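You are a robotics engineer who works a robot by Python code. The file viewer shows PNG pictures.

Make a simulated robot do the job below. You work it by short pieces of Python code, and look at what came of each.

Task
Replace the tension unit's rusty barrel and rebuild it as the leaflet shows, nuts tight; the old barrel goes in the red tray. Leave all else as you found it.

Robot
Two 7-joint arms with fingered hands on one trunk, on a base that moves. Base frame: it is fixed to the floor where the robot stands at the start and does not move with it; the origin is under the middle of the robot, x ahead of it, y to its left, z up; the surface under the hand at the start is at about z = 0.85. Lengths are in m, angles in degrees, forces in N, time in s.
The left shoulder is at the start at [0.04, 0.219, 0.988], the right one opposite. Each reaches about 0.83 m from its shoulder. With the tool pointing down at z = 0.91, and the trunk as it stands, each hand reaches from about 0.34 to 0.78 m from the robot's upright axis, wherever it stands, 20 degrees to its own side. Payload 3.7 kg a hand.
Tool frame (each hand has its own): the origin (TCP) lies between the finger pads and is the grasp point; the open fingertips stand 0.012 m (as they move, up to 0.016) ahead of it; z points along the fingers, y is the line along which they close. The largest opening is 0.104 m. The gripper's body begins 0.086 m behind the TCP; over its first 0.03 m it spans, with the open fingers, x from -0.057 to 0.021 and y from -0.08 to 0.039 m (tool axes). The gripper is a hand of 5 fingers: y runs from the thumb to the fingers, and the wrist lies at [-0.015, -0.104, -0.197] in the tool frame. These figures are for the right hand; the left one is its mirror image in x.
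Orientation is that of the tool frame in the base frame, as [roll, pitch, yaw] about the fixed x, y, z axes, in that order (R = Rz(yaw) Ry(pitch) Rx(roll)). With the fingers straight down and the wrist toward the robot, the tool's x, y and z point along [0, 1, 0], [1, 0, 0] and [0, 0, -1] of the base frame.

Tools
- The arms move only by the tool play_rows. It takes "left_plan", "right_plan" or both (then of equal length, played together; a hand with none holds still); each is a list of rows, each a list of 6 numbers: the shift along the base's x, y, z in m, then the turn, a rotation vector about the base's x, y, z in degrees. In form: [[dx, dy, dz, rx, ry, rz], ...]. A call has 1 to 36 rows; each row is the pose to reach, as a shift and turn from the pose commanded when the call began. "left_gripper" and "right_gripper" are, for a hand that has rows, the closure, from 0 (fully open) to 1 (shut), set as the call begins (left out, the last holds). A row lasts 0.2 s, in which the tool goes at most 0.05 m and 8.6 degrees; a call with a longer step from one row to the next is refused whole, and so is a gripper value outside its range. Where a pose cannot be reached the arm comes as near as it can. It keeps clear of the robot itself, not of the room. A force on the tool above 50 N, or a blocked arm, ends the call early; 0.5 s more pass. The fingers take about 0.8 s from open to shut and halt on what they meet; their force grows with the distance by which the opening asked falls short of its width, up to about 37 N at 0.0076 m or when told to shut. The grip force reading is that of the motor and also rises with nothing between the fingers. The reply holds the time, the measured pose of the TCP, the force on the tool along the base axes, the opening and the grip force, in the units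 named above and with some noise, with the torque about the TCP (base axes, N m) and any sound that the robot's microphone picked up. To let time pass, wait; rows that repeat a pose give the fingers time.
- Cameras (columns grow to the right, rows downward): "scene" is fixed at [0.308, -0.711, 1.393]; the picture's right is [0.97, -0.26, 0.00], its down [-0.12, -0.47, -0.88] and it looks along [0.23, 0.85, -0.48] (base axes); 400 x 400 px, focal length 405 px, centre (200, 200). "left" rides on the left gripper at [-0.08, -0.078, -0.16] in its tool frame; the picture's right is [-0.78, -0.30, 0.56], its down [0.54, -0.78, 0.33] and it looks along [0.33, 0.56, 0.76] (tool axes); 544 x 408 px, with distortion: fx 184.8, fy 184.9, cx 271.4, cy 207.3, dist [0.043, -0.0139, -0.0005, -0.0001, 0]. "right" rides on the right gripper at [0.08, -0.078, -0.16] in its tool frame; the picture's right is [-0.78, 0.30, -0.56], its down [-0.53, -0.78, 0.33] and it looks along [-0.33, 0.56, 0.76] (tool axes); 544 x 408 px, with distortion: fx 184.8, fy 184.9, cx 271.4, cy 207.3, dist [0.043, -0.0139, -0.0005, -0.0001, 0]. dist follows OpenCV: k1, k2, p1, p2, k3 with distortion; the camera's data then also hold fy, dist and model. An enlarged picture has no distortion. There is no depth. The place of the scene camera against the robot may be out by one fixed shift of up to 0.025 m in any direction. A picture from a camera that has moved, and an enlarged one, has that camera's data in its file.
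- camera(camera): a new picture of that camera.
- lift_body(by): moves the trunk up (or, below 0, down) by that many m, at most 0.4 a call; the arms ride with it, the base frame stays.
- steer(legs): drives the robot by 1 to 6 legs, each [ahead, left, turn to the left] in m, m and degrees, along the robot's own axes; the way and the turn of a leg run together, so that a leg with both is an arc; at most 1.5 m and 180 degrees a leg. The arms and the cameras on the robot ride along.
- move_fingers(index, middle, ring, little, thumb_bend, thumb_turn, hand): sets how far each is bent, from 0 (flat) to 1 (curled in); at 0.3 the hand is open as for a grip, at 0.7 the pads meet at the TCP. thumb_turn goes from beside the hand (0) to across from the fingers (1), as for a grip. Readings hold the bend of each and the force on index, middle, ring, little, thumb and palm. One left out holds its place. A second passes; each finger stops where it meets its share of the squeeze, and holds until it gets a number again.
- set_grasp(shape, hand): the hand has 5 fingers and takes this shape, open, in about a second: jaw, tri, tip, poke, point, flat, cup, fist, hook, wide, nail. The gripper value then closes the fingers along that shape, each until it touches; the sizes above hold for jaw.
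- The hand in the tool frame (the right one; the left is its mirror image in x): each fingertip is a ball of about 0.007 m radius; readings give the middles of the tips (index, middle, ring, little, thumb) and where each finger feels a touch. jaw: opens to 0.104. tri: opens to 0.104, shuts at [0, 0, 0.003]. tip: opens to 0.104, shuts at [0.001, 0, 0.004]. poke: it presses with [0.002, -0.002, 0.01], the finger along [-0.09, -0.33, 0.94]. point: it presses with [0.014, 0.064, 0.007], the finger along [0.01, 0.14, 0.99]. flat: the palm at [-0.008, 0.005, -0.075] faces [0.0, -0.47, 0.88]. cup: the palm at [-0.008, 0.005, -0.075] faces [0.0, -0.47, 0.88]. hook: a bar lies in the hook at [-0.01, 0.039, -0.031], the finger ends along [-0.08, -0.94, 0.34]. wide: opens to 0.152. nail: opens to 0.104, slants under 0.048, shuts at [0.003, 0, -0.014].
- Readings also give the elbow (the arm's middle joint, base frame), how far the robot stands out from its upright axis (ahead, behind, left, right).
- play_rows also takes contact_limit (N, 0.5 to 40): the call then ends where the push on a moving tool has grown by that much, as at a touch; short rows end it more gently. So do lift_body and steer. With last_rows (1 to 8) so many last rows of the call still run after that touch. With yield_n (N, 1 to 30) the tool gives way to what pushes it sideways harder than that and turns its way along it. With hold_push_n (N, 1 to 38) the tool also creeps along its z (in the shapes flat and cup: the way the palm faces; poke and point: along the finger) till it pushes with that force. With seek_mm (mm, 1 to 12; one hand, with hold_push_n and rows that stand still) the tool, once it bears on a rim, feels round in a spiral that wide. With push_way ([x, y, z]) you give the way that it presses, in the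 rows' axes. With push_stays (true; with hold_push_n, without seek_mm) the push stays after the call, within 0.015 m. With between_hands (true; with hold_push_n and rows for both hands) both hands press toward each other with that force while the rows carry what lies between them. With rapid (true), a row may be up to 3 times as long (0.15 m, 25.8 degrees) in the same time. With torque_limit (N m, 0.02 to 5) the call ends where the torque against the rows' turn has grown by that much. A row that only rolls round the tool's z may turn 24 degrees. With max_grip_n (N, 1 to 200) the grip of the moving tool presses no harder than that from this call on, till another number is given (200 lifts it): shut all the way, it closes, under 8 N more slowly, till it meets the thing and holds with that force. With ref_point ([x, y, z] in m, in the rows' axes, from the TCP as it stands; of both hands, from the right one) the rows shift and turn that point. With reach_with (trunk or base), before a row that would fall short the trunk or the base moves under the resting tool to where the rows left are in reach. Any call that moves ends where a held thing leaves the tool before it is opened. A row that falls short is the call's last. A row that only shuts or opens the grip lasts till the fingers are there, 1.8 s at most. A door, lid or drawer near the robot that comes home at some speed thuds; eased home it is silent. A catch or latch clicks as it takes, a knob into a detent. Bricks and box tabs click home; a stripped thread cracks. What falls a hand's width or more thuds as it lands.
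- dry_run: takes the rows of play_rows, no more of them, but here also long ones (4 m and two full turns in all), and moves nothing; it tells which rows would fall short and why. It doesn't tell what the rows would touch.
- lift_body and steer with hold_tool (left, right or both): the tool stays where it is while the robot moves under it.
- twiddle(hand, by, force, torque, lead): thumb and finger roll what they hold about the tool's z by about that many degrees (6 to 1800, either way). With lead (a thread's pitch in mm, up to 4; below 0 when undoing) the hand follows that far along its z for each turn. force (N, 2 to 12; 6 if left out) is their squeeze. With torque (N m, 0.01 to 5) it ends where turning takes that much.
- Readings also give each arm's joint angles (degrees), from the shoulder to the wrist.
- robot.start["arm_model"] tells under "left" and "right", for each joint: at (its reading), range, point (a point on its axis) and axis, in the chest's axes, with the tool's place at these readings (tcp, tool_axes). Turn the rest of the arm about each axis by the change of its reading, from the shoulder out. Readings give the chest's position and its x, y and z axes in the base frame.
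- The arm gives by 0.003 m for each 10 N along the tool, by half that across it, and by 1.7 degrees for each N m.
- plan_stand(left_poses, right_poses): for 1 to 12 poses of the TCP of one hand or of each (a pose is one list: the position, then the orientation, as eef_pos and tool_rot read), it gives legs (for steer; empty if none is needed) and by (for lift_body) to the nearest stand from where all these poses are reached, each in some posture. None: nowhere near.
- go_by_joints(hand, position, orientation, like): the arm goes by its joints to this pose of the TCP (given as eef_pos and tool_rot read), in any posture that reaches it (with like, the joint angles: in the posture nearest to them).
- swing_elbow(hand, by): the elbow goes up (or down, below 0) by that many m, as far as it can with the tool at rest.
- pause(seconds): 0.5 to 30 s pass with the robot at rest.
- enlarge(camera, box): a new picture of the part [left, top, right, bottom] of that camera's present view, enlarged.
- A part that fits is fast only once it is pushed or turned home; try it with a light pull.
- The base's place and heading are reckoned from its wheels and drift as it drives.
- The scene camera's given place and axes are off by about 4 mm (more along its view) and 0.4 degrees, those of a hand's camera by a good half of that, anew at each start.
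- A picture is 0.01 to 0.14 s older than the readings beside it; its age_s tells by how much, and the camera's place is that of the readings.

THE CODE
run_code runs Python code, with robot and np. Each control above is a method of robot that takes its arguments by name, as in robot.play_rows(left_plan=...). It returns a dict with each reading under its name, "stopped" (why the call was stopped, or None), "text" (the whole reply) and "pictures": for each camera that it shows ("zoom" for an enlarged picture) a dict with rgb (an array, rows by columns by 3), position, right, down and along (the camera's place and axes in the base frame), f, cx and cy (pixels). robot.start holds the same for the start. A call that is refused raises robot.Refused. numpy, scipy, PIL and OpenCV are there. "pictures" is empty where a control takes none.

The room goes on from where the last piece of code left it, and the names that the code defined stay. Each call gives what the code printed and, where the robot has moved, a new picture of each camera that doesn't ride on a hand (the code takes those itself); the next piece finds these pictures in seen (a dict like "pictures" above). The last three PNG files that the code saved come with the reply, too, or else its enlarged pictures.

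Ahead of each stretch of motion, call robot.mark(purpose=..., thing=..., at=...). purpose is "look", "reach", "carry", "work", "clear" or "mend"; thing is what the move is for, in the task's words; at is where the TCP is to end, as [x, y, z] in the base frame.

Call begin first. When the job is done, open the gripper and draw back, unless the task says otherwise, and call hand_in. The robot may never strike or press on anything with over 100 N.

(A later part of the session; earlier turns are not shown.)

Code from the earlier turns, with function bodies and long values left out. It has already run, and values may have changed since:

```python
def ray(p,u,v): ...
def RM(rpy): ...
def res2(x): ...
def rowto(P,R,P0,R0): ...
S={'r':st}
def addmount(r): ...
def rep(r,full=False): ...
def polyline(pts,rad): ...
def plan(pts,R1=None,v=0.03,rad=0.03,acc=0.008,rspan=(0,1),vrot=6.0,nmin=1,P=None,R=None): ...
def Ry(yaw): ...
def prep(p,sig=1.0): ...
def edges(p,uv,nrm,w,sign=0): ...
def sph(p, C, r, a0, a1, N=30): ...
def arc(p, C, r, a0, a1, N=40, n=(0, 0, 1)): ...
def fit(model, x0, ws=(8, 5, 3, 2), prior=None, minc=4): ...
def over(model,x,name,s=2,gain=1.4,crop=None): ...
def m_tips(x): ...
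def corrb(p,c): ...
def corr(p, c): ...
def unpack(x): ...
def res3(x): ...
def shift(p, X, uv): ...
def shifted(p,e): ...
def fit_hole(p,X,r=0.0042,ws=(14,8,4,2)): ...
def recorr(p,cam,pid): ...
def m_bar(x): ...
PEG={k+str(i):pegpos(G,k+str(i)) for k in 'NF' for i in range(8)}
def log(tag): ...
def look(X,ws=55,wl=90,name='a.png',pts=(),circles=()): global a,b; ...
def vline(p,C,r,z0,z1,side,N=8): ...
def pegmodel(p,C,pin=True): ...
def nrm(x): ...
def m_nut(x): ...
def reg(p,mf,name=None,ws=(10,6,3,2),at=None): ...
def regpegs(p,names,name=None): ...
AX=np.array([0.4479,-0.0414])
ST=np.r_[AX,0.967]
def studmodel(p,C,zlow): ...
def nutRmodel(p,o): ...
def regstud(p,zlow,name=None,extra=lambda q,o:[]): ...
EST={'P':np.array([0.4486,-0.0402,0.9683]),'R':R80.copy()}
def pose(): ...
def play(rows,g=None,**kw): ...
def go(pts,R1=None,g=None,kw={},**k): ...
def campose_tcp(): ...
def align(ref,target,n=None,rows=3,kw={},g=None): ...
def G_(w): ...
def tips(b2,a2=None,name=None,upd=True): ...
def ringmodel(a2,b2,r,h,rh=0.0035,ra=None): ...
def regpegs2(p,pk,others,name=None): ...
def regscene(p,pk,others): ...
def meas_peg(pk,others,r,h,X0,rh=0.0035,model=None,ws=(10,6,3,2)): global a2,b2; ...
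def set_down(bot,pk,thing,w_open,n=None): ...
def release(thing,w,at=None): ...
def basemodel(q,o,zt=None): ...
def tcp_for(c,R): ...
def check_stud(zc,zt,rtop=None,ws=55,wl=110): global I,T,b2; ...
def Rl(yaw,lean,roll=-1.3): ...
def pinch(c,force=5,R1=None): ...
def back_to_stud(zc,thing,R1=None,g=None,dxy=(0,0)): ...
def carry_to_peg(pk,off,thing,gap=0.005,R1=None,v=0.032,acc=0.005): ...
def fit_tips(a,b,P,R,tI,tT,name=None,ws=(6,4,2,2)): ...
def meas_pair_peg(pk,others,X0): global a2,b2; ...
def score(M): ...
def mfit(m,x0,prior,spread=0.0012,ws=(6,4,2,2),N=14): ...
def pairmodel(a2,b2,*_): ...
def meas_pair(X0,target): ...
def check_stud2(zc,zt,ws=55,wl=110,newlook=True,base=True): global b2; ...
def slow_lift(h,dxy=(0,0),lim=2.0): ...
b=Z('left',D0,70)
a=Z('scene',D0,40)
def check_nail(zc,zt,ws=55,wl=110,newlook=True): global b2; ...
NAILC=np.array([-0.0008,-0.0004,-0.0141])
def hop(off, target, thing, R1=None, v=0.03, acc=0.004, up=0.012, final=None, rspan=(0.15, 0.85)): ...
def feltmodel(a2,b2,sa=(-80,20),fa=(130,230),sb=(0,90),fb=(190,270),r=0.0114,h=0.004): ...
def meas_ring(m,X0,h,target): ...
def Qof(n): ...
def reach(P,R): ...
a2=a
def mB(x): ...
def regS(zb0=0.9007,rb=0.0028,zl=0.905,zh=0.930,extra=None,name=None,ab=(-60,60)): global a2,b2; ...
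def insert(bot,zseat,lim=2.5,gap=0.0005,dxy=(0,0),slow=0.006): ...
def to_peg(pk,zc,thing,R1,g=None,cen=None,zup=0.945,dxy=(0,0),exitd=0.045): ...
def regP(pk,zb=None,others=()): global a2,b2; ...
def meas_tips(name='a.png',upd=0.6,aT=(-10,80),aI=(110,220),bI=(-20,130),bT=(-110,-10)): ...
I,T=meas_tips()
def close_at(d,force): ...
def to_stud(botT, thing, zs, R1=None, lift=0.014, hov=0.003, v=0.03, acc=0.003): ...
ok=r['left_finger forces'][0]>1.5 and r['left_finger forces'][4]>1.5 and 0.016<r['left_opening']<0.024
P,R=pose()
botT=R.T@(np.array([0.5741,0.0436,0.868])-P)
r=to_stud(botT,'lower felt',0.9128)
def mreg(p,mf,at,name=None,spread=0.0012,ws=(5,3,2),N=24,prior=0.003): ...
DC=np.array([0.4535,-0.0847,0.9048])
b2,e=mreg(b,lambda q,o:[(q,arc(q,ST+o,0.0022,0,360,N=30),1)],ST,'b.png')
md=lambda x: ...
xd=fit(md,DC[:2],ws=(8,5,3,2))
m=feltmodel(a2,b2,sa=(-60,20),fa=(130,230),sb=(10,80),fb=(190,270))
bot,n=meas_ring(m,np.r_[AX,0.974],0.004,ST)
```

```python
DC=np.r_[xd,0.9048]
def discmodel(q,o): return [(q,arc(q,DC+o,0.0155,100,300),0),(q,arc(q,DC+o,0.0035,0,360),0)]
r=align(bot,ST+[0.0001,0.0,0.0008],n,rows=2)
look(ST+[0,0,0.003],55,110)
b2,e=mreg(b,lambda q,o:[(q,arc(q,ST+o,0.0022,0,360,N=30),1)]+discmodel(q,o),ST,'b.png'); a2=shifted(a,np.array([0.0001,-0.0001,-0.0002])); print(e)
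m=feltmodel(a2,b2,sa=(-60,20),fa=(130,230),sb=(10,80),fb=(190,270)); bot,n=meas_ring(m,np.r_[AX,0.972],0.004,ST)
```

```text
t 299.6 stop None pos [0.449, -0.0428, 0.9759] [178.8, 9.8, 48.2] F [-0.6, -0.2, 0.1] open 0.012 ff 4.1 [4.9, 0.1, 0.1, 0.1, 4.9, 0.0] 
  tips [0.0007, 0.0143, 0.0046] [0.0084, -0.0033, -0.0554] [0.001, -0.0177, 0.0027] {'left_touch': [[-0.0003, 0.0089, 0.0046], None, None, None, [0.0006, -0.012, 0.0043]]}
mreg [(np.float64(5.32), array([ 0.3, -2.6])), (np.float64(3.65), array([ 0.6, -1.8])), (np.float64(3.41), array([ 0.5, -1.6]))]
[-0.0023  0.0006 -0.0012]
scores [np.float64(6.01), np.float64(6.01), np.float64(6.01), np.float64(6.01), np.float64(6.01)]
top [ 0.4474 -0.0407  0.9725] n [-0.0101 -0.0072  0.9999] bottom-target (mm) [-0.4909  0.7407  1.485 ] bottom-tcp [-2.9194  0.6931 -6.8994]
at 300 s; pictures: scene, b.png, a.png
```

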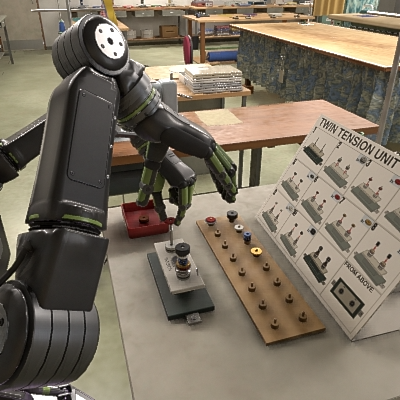

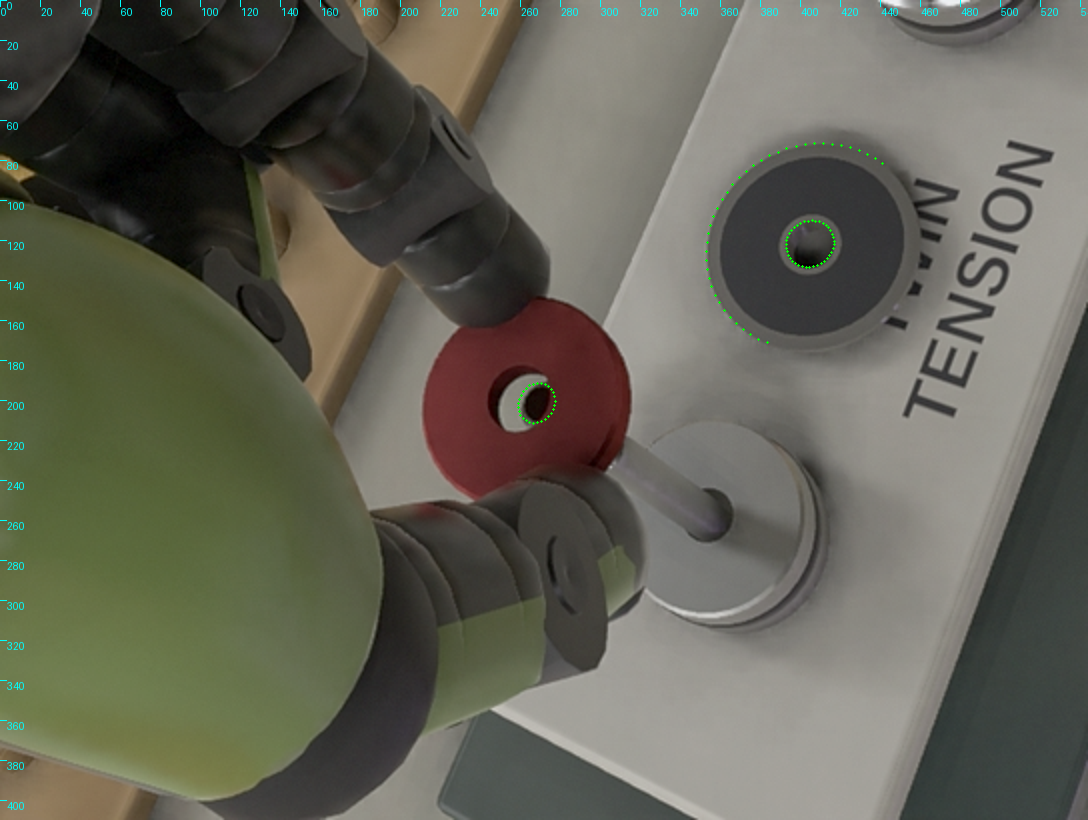

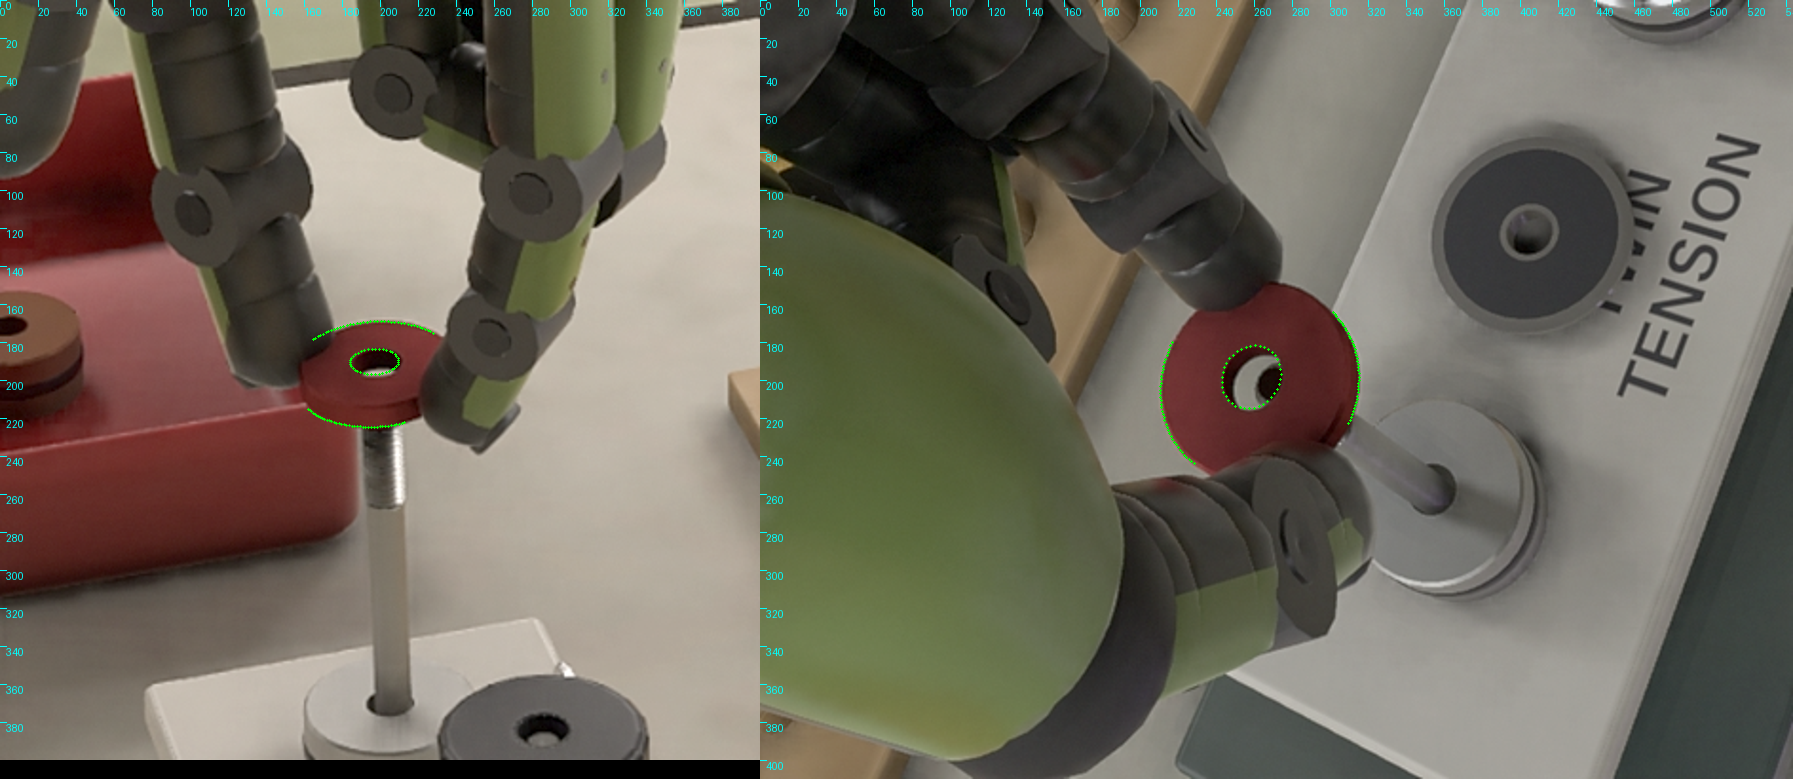

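```python
P0_=EST['P'].copy()
r=insert(bot,0.9128,gap=0.0036,lim=2.0)
print(EST['P']-P0_)
look(np.r_[AX,0.918],55,110)
```

```text
t 303.3 stop None pos [0.4513, -0.0437, 0.9241] [178.9, 9.8, 48.2] F [-0.2, -0.4, -0.5] open 0.015 ff 4.0 [5.3, 0.0, 0.1, 0.0, 5.0, 0.0] 
  tips [-0.0002, 0.0132, 0.0038] [0.0084, -0.0033, -0.0554] [0.0008, -0.0188, 0.0033] {'left_touch': [[0.0002, 0.0086, 0.0046], None, None, None, [0.0009, -0.0122, 0.0038]]}
[ 0.0005 -0.0007 -0.0521]
at 303 s; pictures: scene, a.png
```

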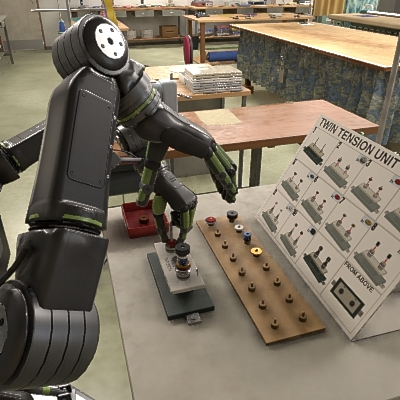

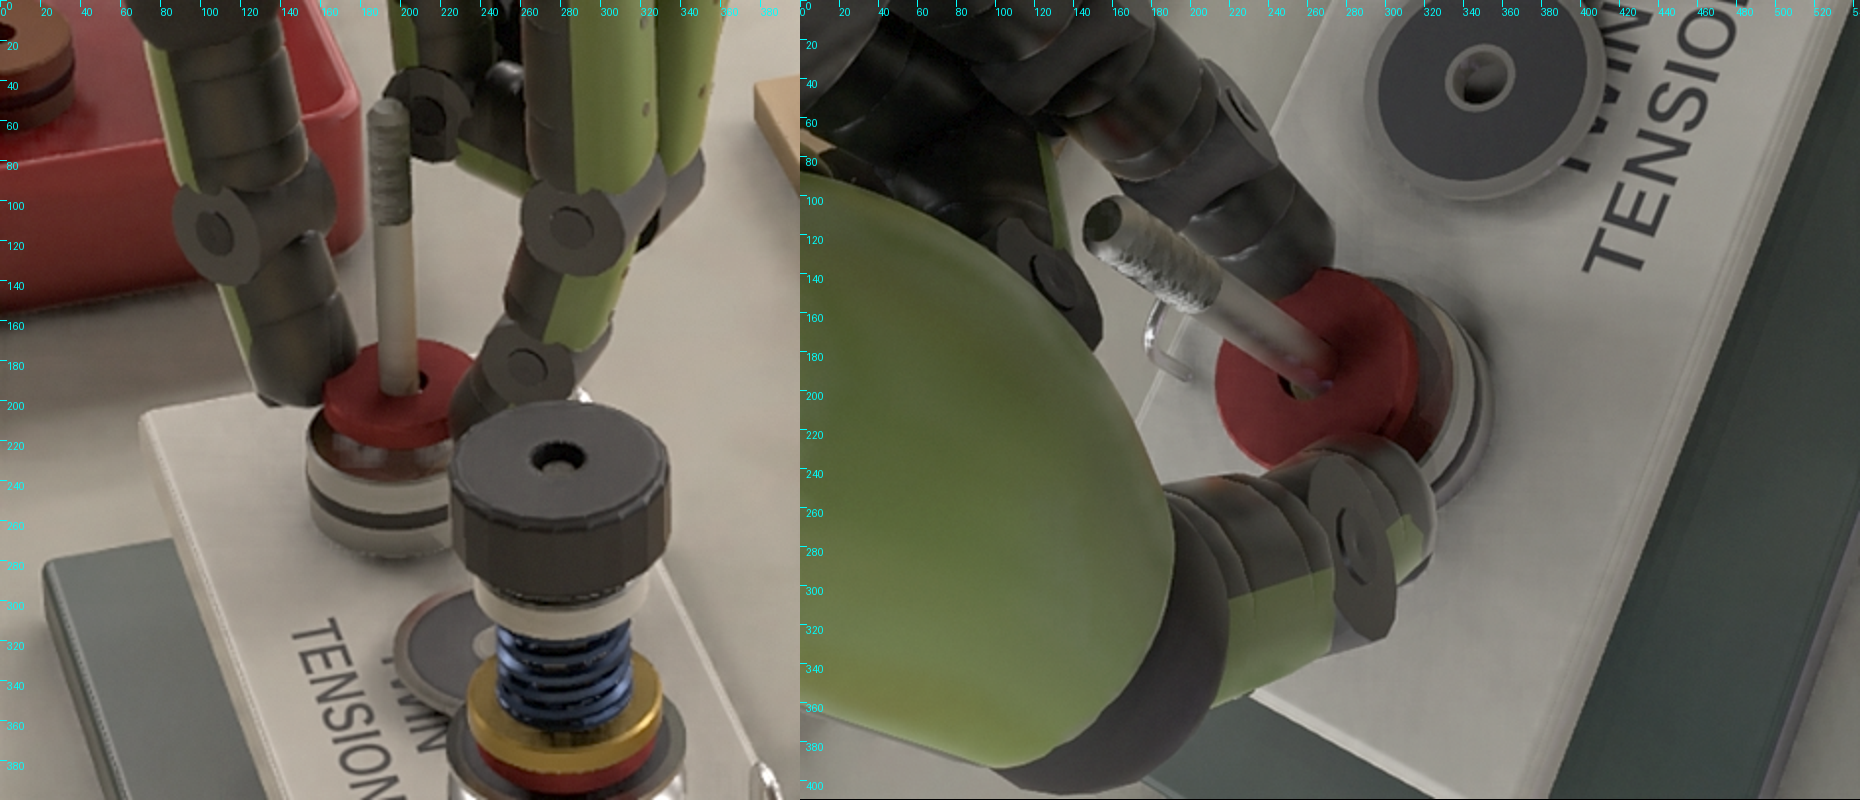

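```python
PL0,RL0=pose(); PR0=np.array(S['r']['right_eef_pos']); RR0=RM(S['r']['right_tool_rot'])
def frame(z,y):
    z=np.array(z,float); z/=np.linalg.norm(z); y=np.array(y,float); y=y-z*(y@z); y/=np.linalg.norm(y); return np.c_[np.cross(y,z),y,z]
def hpose(C,el,az,phi,psi):
    el,az=np.radians([el,az]); d=np.array([np.cos(el)*np.sin(az),-np.cos(el)*np.cos(az),np.sin(el)])
    e1=np.array([np.cos(az),np.sin(az),0]); e2=np.cross(d,e1); e2*=np.sign(e2[2])
    yv=lambda t:np.cos(np.radians(t))*e1-np.sin(np.radians(t))*e2
    RL_,RR_=frame(d,yv(phi)),frame(-d,yv(psi))
    return C+d*0.009,RL_,C-d*0.009,RR_,d
def dr(C,el,az,phi,psi,full=False):
    PLh,RLh,PRh,RRh,d=hpose(np.array(C),el,az,phi,psi)
    Rp=Rl(57,0,0); Pp=np.r_[DC[:2],1.01]
    L=[rowto(PL0+[0,0,0.08],RL0,PL0,RL0),rowto(Pp,Rp,PL0,RL0),rowto(PLh,RLh,PL0,RL0),rowto(PLh,RLh,PL0,RL0),rowto(PLh,RLh,PL0,RL0)]
    Rr=[[0]*6,[0]*6,rowto(PRh-d*0.0+d*0.12,RRh,PR0,RR0),rowto(PRh+d*0.03,RRh,PR0,RR0),rowto(PRh,RRh,PR0,RR0)]
    r=robot.dry_run(left_plan=[list(map(float,q)) for q in L],right_plan=[list(map(float,q)) for q in Rr])
    print(C,el,az,phi,psi,'wrists z %.2f %.2f'%((PLh+RLh@[0.015,-0.104,-0.197])[2],(PRh+RRh@[-0.015,-0.104,-0.197])[2]),'|',r['text'] if full else r['text'].split('left fingertips')[0][:330].replace('\n',' '))
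    return r
for C in ([0.44,0.12,1.02],[0.48,0.0,1.06]):
    for el,phi,psi in ((0,0,80),(0,0,-80),(0,80,0),(0,-80,0),(0,40,-40),(0,-40,40)):
        r=dr(C,el,0,phi,psi)
print(r['text'])
```

```text
[0.44, 0.12, 1.02] 0 0 0 80 wrists z 1.01 1.12 | every row is in reach 
[0.44, 0.12, 1.02] 0 0 0 -80 wrists z 1.01 0.91 | every row is in reach 
[0.44, 0.12, 1.02] 0 0 80 0 wrists z 1.12 1.01 | every row is in reach 
[0.44, 0.12, 1.02] 0 0 -80 0 wrists z 0.91 1.01 | every row is in reach 
[0.44, 0.12, 1.02] 0 0 40 -40 wrists z 1.08 0.94 | every row is in reach 
[0.44, 0.12, 1.02] 0 0 -40 40 wrists z 0.94 1.08 | every row is in reach 
[0.48, 0.0, 1.06] 0 0 0 80 wrists z 1.05 1.16 | every row is in reach 
[0.48, 0.0, 1.06] 0 0 0 -80 wrists z 1.05 0.95 | right hand would fall short: row 3, 4, 5 (row 3: joint 7 at its end (1 is at the shoulder); short by 0.042 m and 35.0 degrees; another posture of the arm reaches the last pose; with reach_with the robot looks for a place from which the rows are in reach) 
[0.48, 0.0, 1.06] 0 0 80 0 wrists z 1.16 1.05 | every row is in reach 
[0.48, 0.0, 1.06] 0 0 -80 0 wrists z 0.95 1.05 | every row is in reach 
[0.48, 0.0, 1.06] 0 0 40 -40 wrists z 1.12 0.98 | every row is in reach 
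[0.48, 0.0, 1.06] 0 0 -40 40 wrists z 0.98 1.12 | every row is in reach 
every row is in reach
left fingertips at the last pose, as now bent (base frame): [[0.49, -0.014, 1.069], [0.482, 0.045, 1.053], [0.491, 0.053, 1.039], [0.498, 0.058, 1.029], [0.466, -0.014, 1.048]]
right fingertips at the last pose, as now bent (base frame): [[0.527, 0.013, 1.028], [0.517, 0.014, 1.015], [0.506, 0.01, 1.002], [0.495, -0.009, 0.991], [0.434, 0.013, 1.099]]
at 303 s; pictures: scene
```

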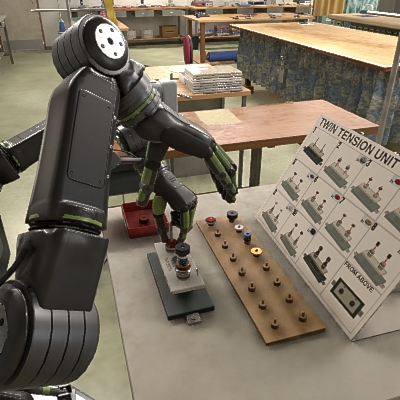

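```python
release('lower felt',0.034)
RP=Rl(57,0,0); P,R=pose()
DC=np.array([0.4534,-0.0836,0.9048])
E=np.r_[DC[:2],0.992]
robot.mark(purpose='reach',thing='lower disc',at=[DC[0],DC[1],0.895])
r=go([[P[0],P[1],1.0],E],RP,v=0.03,acc=0.005,rad=[(0.018,0.025)],rspan=(0.55,1))
r=rep(robot.set_grasp(shape='nail',hand='left'))
look(np.r_[AX[0],-0.065,0.92],80,130)
```

```text
t 304.6 stop None pos [0.4513, -0.0436, 0.9244] [178.9, 9.8, 48.2] F [0.2, -0.2, 0.1] open 0.0348 ff 0.1 [0.0, 0.1, 0.1, 0.0, 0.0, 0.0] 
  tips [-0.0003, 0.0247, 0.0043] [0.0088, -0.0039, -0.0488] [0.0001, -0.0265, 0.0028] {}
t 307.4 stop None pos [0.452, -0.0871, 0.9923] [179.7, -0.4, 57.4] F [0.1, -0.3, 0.1] open 0.0348 ff 0.0 [0.0, 0.0, 0.0, 0.0, 0.1, 0.1] 
  tips [-0.0003, 0.0247, 0.0043] [0.0086, -0.0042, -0.0465] [0.0001, -0.0265, 0.0028] {}
t 308.3 stop None pos [0.4521, -0.087, 0.9921] [179.8, -0.3, 57.3] F [-0.8, -0.5, 0.4] open 0.0958 ff 0.1 [0.1, 0.0, 0.1, 0.0, 0.1, 0.0] 
  tips [-0.0002, 0.0569, 0.0037] [0.0086, -0.0042, -0.0465] [-0.0004, -0.0587, 0.0012] {}
at 309 s; pictures: scene, a.png
```

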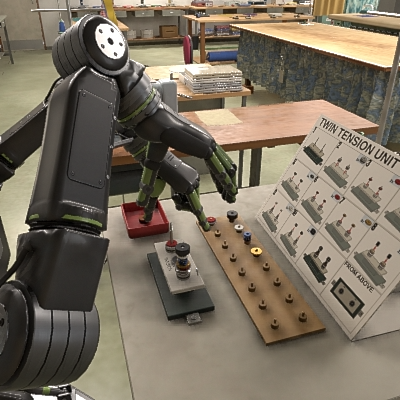

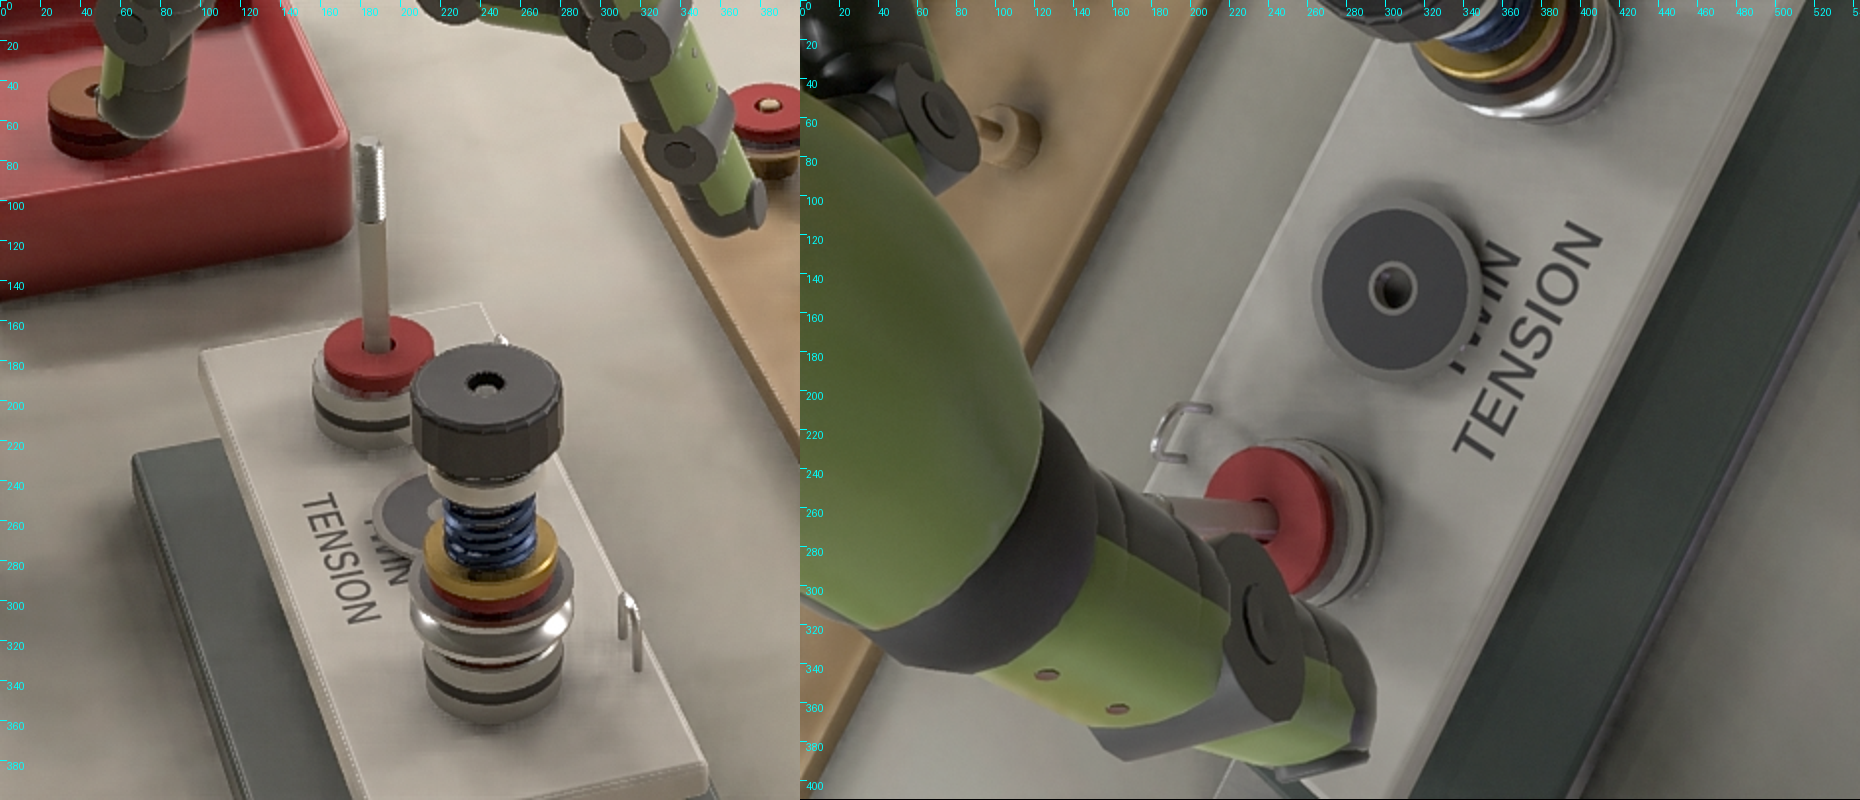

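```python
def mf(q,o):
    C=np.r_[AX,0]+o
    return [(q,vline(q,C,0.0028,0.920+o[2],0.944+o[2],s_,N=30),0) for s_ in(1,-1)]+[(q,arc(q,C+[0,0,0.9169],0.0028,-60,60,N=20),0)]
b2,e=mreg(b,mf,np.r_[AX,0.92],'b.png'); print(e,'cam',campose_tcp(),'cam+e',campose_tcp()+e,'est',EST['P'])
a2=shifted(a,np.array([0.0001,-0.0001,-0.0002]))
md=lambda x:[(b2,arc(b2,x[:3],0.0155,90,300),0),(b2,arc(b2,x[:3],0.0035,0,360),0),(a2,arc(a2,x[:3],0.0155,190,300),0)]
xd=mfit(md,DC,[.003]*3); print('disc',xd); over(md,xd,'c.png',1.8)
print(S['r']['left_fingertips'])
```

```text
mreg [(np.float64(4.74), array([ 1.8, -0.8])), (np.float64(4.7), array([ 1.7, -0.8])), (np.float64(4.58), array([ 1.6, -0.8]))]
[-0.0016  0.0011 -0.0004] cam [ 0.4542 -0.0862  0.9938] cam+e [ 0.4526 -0.0851  0.9934] est [ 0.4534 -0.0836  0.992 ]
scores [np.float64(4.95), np.float64(4.95), np.float64(4.95), np.float64(4.95), np.float64(4.95)]
disc [ 0.4551 -0.0828  0.9023]
[[-0.0002, 0.0569, 0.0037], [0.0086, -0.0042, -0.0465], [0.025, -0.0066, -0.0563], [0.0375, -0.0088, -0.0627], [-0.0004, -0.0587, 0.0012]]
at 311 s; pictures: b.png, c.png
```

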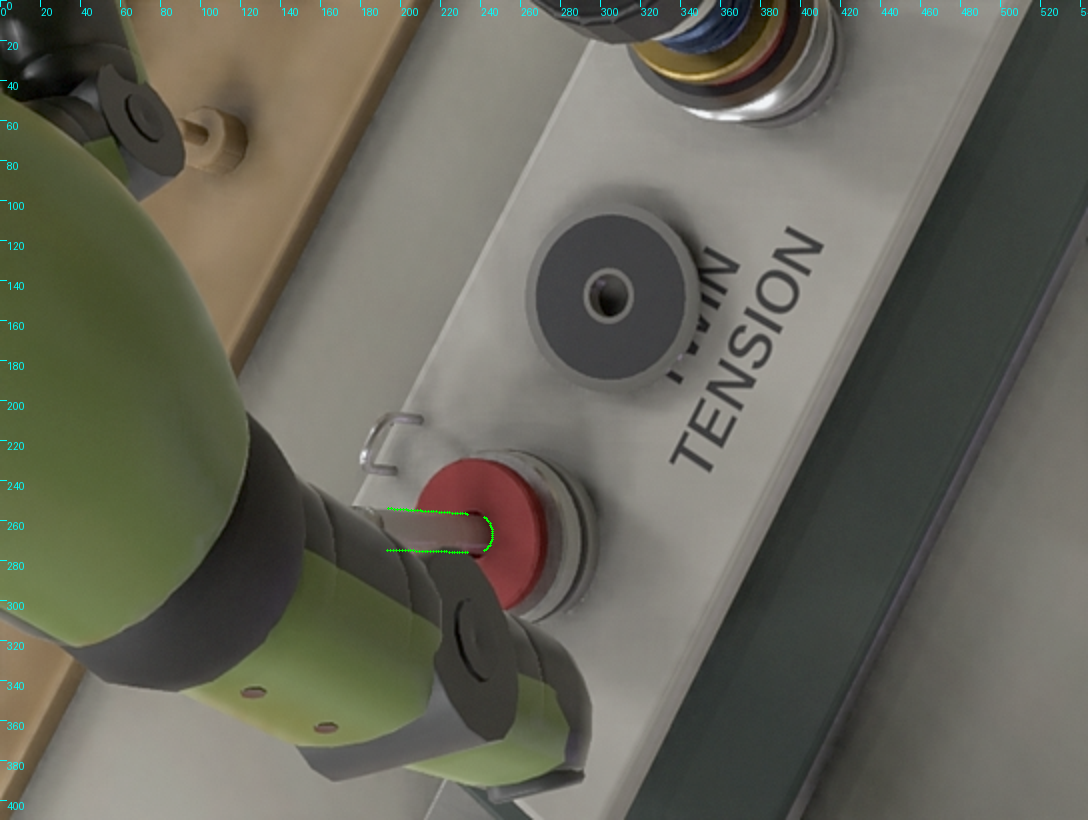

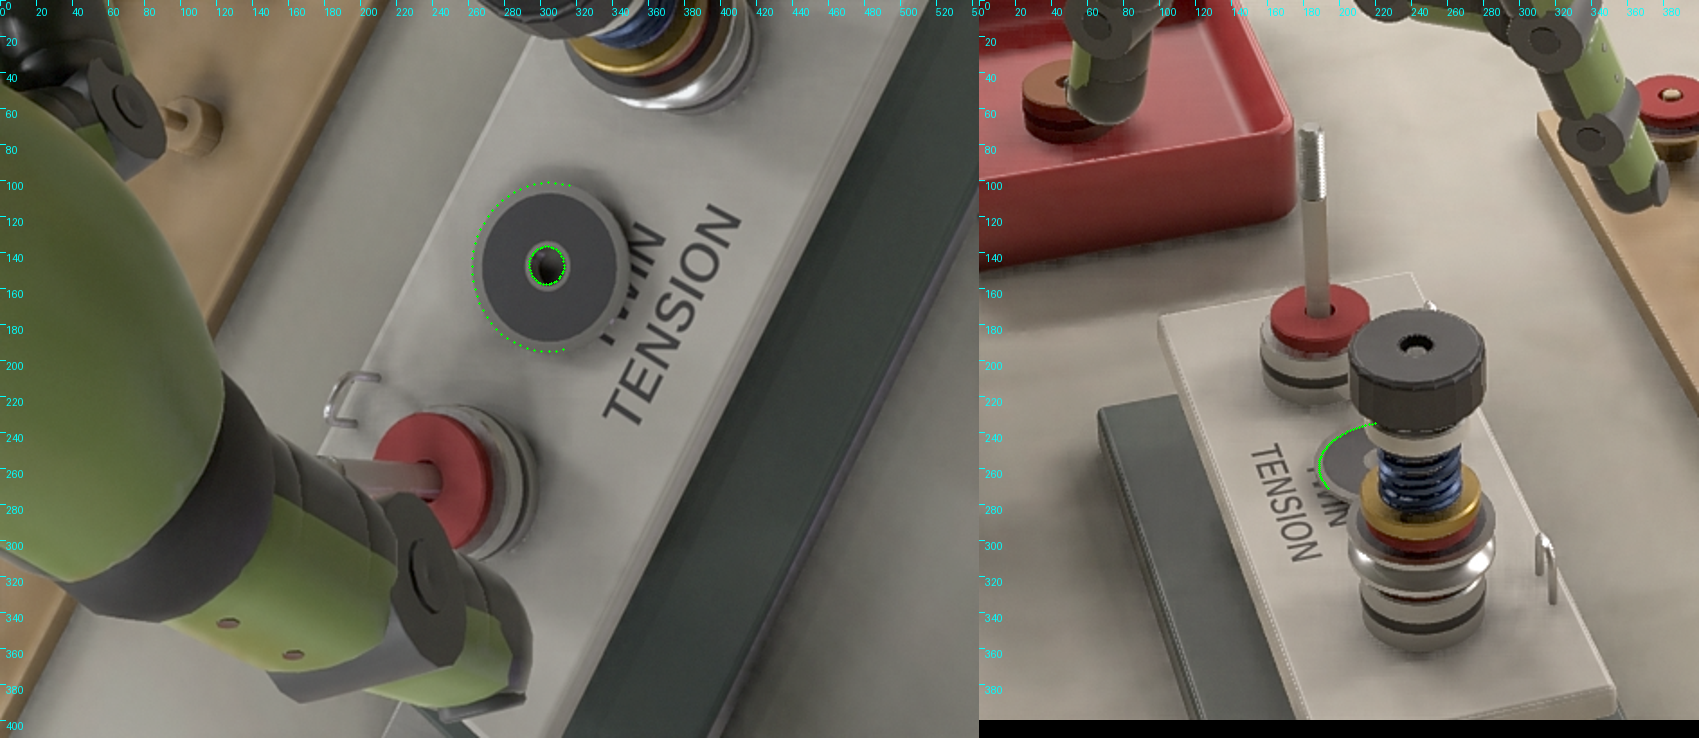

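```python
EST['P']=np.array([0.4526,-0.0853,0.9928]); DC=np.array([0.4536,-0.0833,0.9048])
E=np.r_[DC[:2],0.9127]-RP@NAILC
P,R=pose(); d=E-P; N=20
rows=[[d[0]*min(1,i/3),d[1]*min(1,i/3),d[2]*i/N,0,0,0] for i in range(1,N+1)]
r=play(rows,g=G_(0.041),contact_limit=3)
look(DC+[0,0,0.012],70,130)
```

```text
t 317.0 stop None pos [0.4558, -0.0828, 0.8985] [179.7, -0.4, 57.4] F [0.1, -0.7, 0.6] open 0.0421 ff 0.1 [0.0, 0.0, 0.0, 0.1, 0.0, 0.0] 
  tips [-0.001, 0.0281, -0.0138] [0.0086, -0.0042, -0.0465] [-0.0011, -0.0282, -0.0146] {}
at 317 s; pictures: scene, a.png
```

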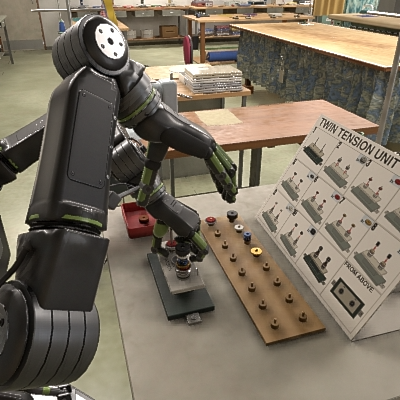

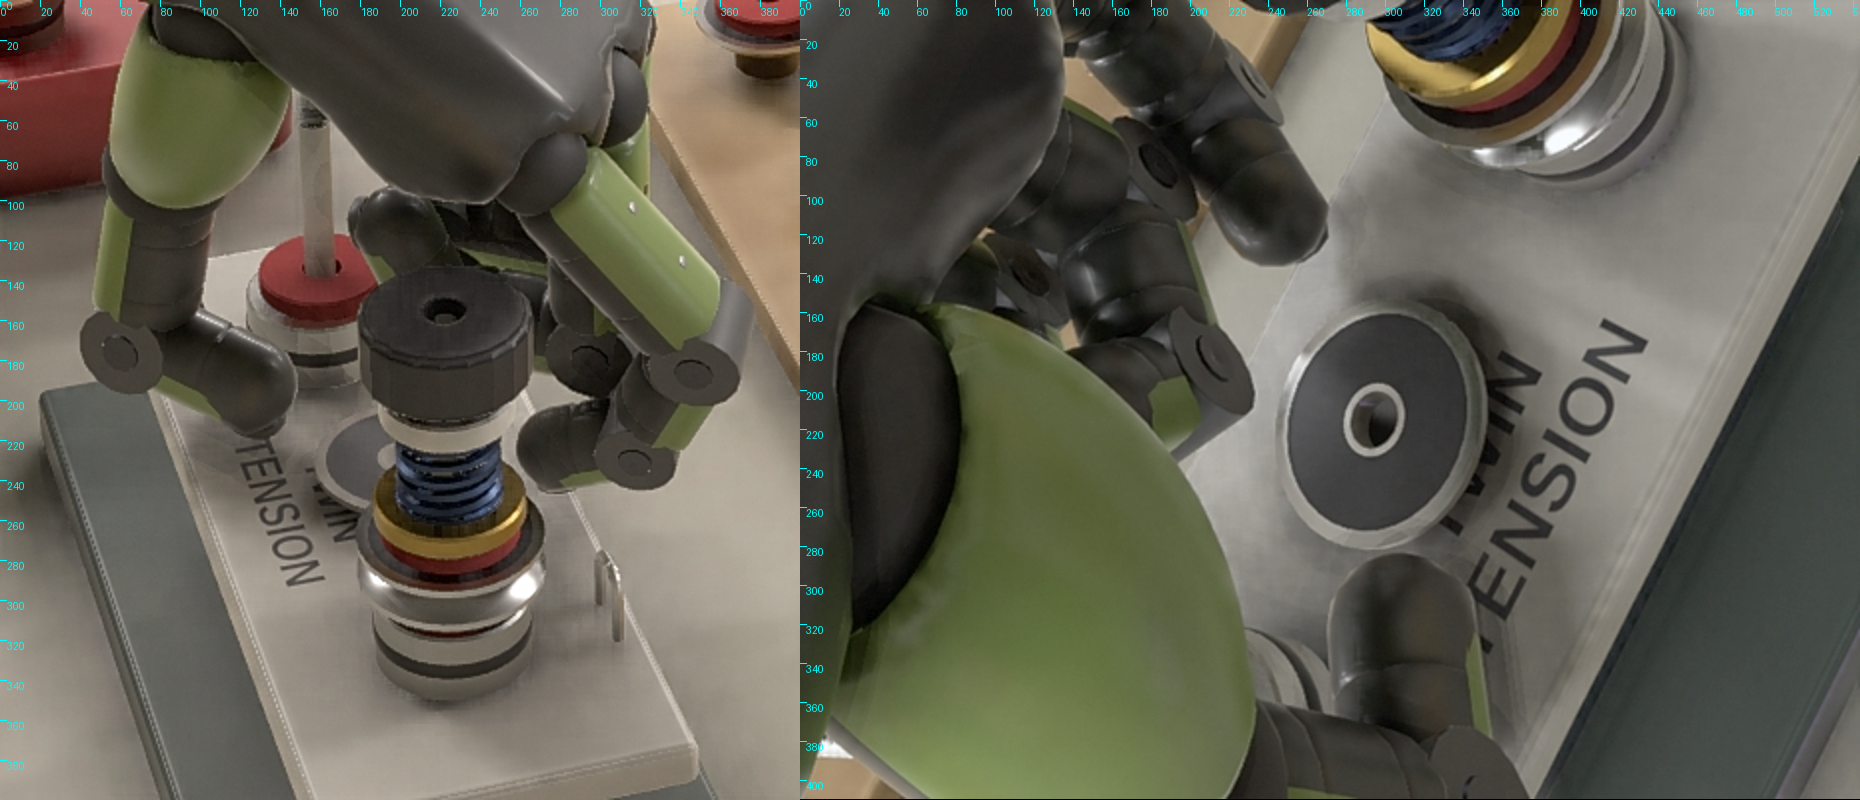

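```python
b2,e=mreg(b,lambda q,o:[(q,arc(q,DC+o,0.0155,150,330),0),(q,arc(q,DC+o,0.0035,0,360),0),(q,arc(q,DC+o,0.0137,0,360),0)],DC,'b.png'); print(e,campose_tcp()+e,EST['P'])
a2=shifted(a,np.array([0.0001,-0.0001,-0.0002]))
for uv in ((291,60),(232,172),(196,240)):
    o,d=ray(b2,*uv); print('edge',o+d*(0.9007-o[2])/d[2])
I,T=meas_tips(aT=(-70,40),aI=(130,240),bI=(30,160),bT=(-170,-20))
P,R=pose(); print('mid-disc in tool axes',R.T@((I+T)/2-DC)*1000)
```

```text
mreg [(np.float64(5.83), array([-0.3, -1.7])), (np.float64(5.77), array([-0.3, -1.6])), (np.float64(4.14), array([-0.1, -0. ]))]
[-0.0012 -0.0006 -0.001 ] [ 0.4546 -0.0828  0.8985] [ 0.4544 -0.0828  0.8986]
edge [ 0.4827 -0.1162  0.9007]
edge [ 0.4813 -0.0821  0.9007]
edge [ 0.4806 -0.0616  0.9007]
scores [np.float64(5.53), np.float64(5.52), np.float64(5.51), np.float64(5.51), np.float64(5.51)]
vision [ 0.4545 -0.0827  0.8993] [ 0.0007 -0.    ] est [ 0.4544 -0.0828  0.8986] read [0.4558, -0.0828, 0.8985] cam [ 0.4558 -0.0822  0.8995] 
 I [ 0.4778 -0.099   0.9131] T [ 0.4299 -0.068   0.9139] mid [ 0.4539 -0.0835  0.9135]
mid-disc in tool axes [-0.0412  0.3346 -8.665 ]
at 317 s; pictures: b.png, a.png
```

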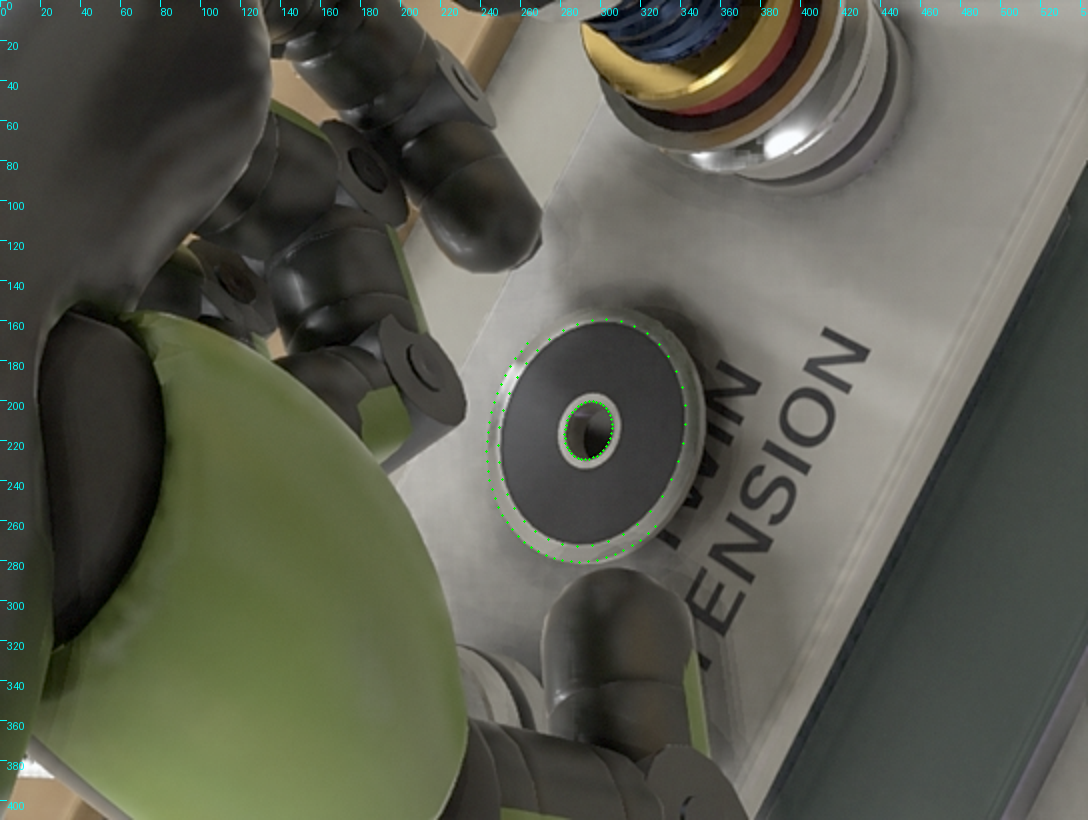

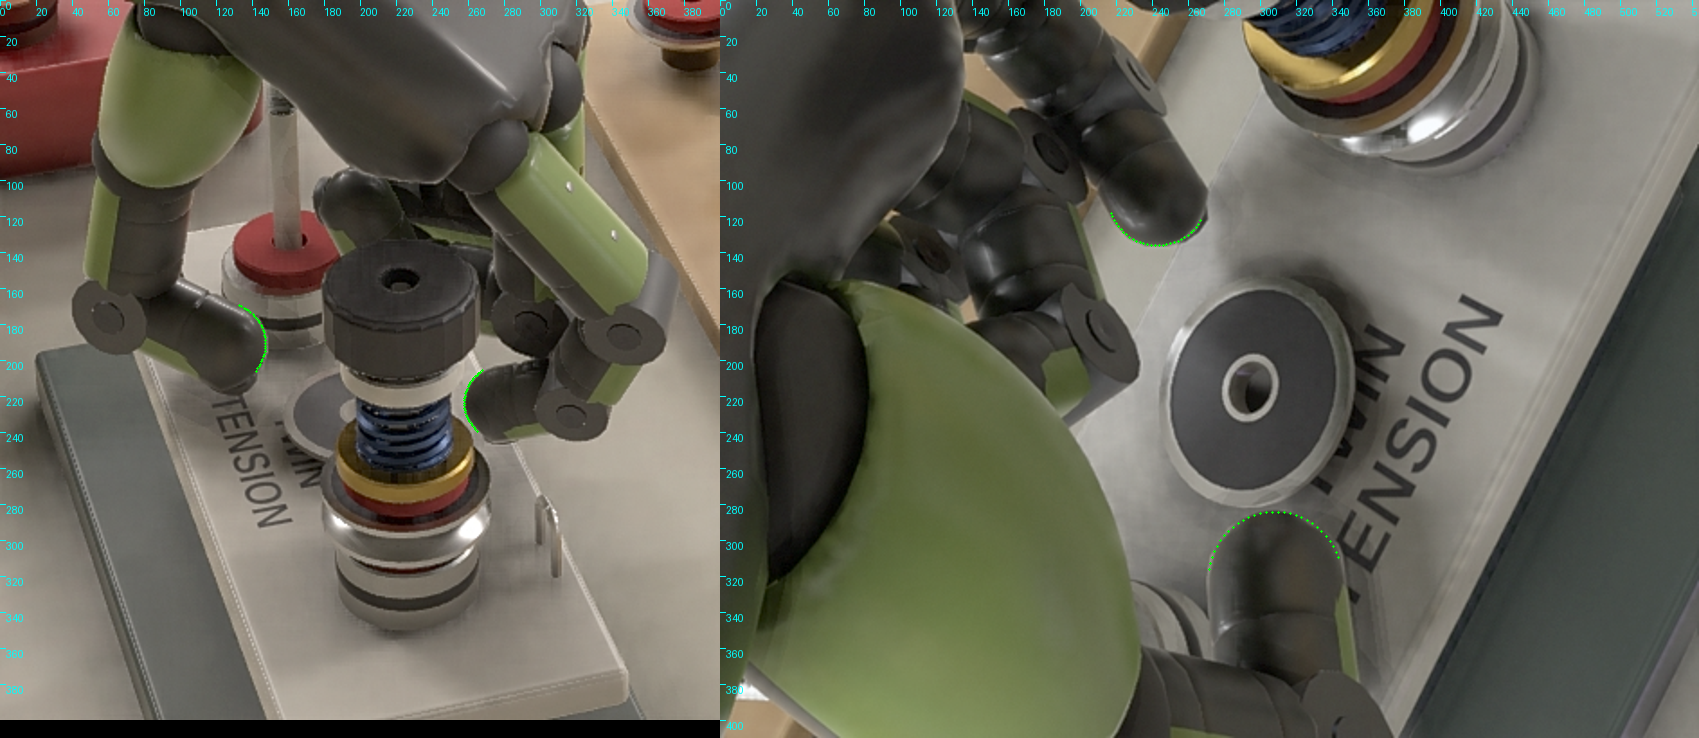

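```python
robot.mark(purpose='reach',thing='lower disc',at=[DC[0],DC[1],0.895])
r=play([[0,0,-0.002,0,0,0],[0,0,-0.0035,0,0,0],[0,0,-0.004,0,0,0],[0,0,-0.004,0,0,0]],hold_push_n=3)
r=play([[0]*6],g=1.0,max_grip_n=5,hold_push_n=3)
print(r['text'][-300:])
look(DC+[0,0,0.012],70,130)
```

```text
t 317.9 stop None pos [0.4553, -0.0838, 0.8913] [179.6, -0.3, 57.3] F [0.9, 0.2, 3.6] open 0.0422 ff 0.0 [3.1, 0.0, 0.1, 0.1, 0.4, 0.1] 
  tips [-0.001, 0.0281, -0.0138] [0.0086, -0.0042, -0.0465] [-0.0011, -0.0282, -0.0146] {'left_touch': [[-0.0052, 0.0238, -0.0076], None, None, None, [0.0009, -0.0253, -0.0069]]}
t 318.6 stop None pos [0.4549, -0.0837, 0.891] [179.7, -0.2, 57.3] F [-0.6, -0.2, 3.4] open 0.0319 ff 0.1 [1.7, 0.0, 0.0, 0.1, 1.7, 0.1] 
  tips [-0.0015, 0.0218, -0.0135] [0.0086, -0.0042, -0.0465] [-0.0023, -0.0242, -0.0146] {'left_touch': [[-0.0063, 0.0175, -0.0082], None, None, None, [0.0011, -0.0253, -0.0084]]}
ow a turn about the tool's z of: [130.0, -100.0]
trunk travel left (down, up): [-0.225, 0.247]
robot x, y, heading: [-0.0017, -0.0001, -0.1]
stands out: [0.513, 0.428, 0.33, 0.503]
chest position: [0.0008, -0.0009, 0.9859]
chest axes: [[1.0, 0.0, -0.0011], [0.0, 1.0, 0.0012], [0.0011, -0.0012, 1.0]]
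at 319 s; pictures: scene, a.png
```

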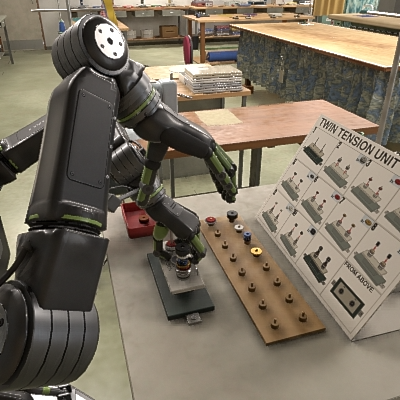

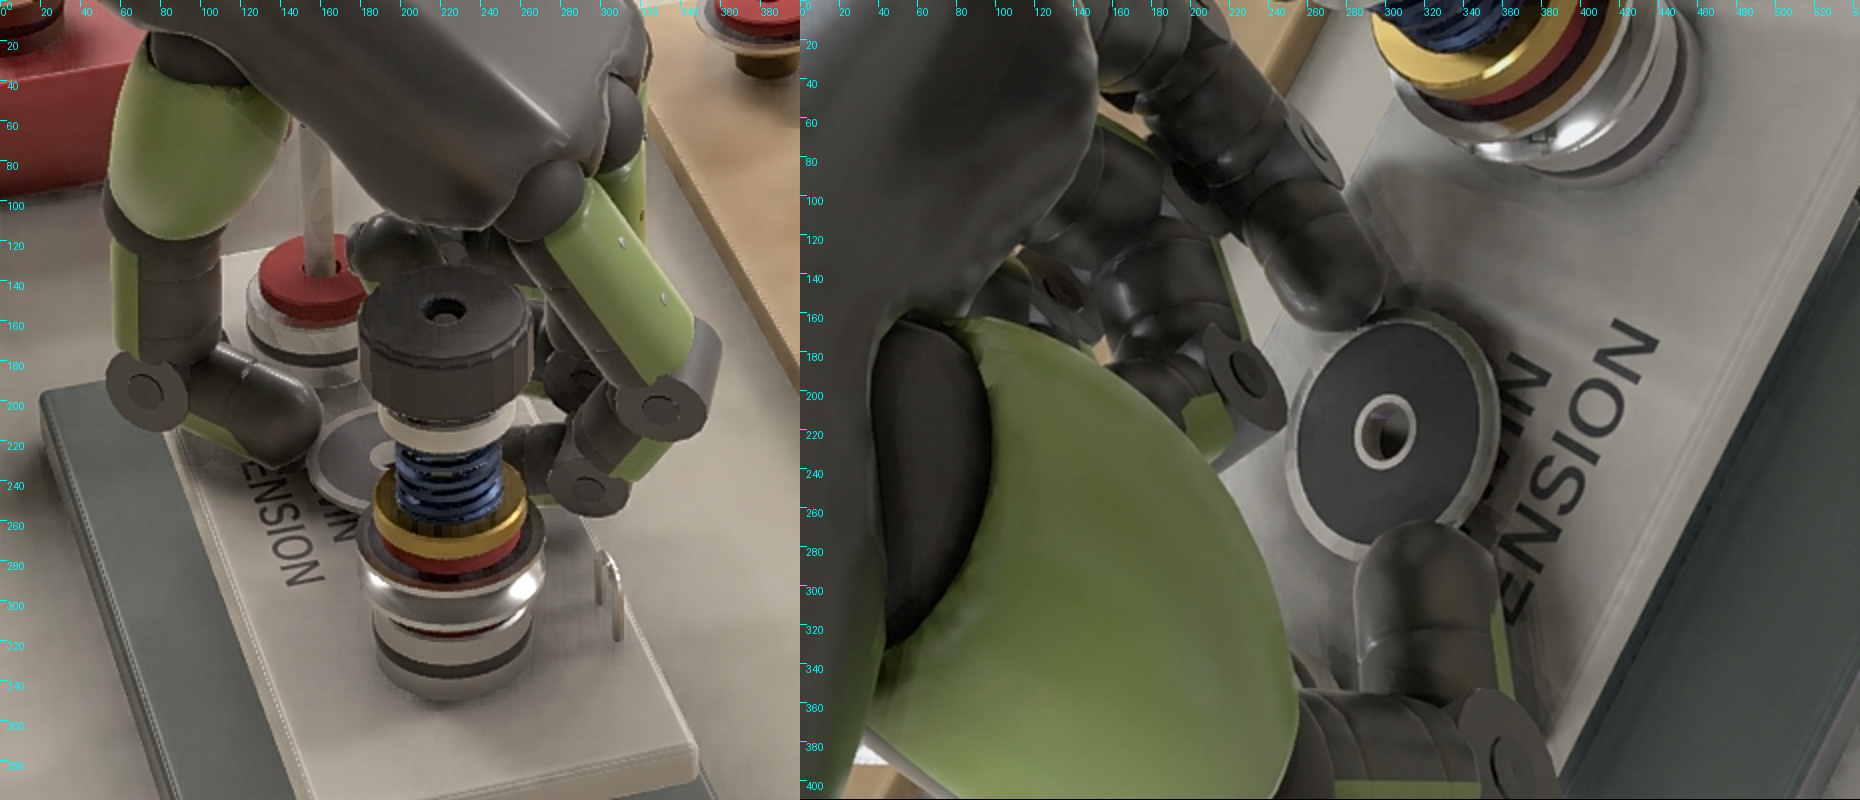

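```python
r=play([[0]*6,[0]*6],g=1.0,max_grip_n=5)
look(DC+[0,0,0.006],50,100)
```

```text
t 319.7 stop None pos [0.454, -0.0828, 0.8932] [179.7, -0.2, 57.3] F [-0.4, 1.9, 4.9] open 0.0246 ff 5.2 [5.5, 0.0, 0.0, 0.1, 6.8, 0.0] 
  tips [-0.0028, 0.019, -0.0137] [0.0088, -0.0043, -0.0529] [-0.0024, -0.0211, -0.0152] {'left_touch': [[-0.003, 0.0148, -0.0098], None, None, None, [-0.0021, -0.0161, -0.0109]]}
at 320 s; pictures: scene, a.png
```

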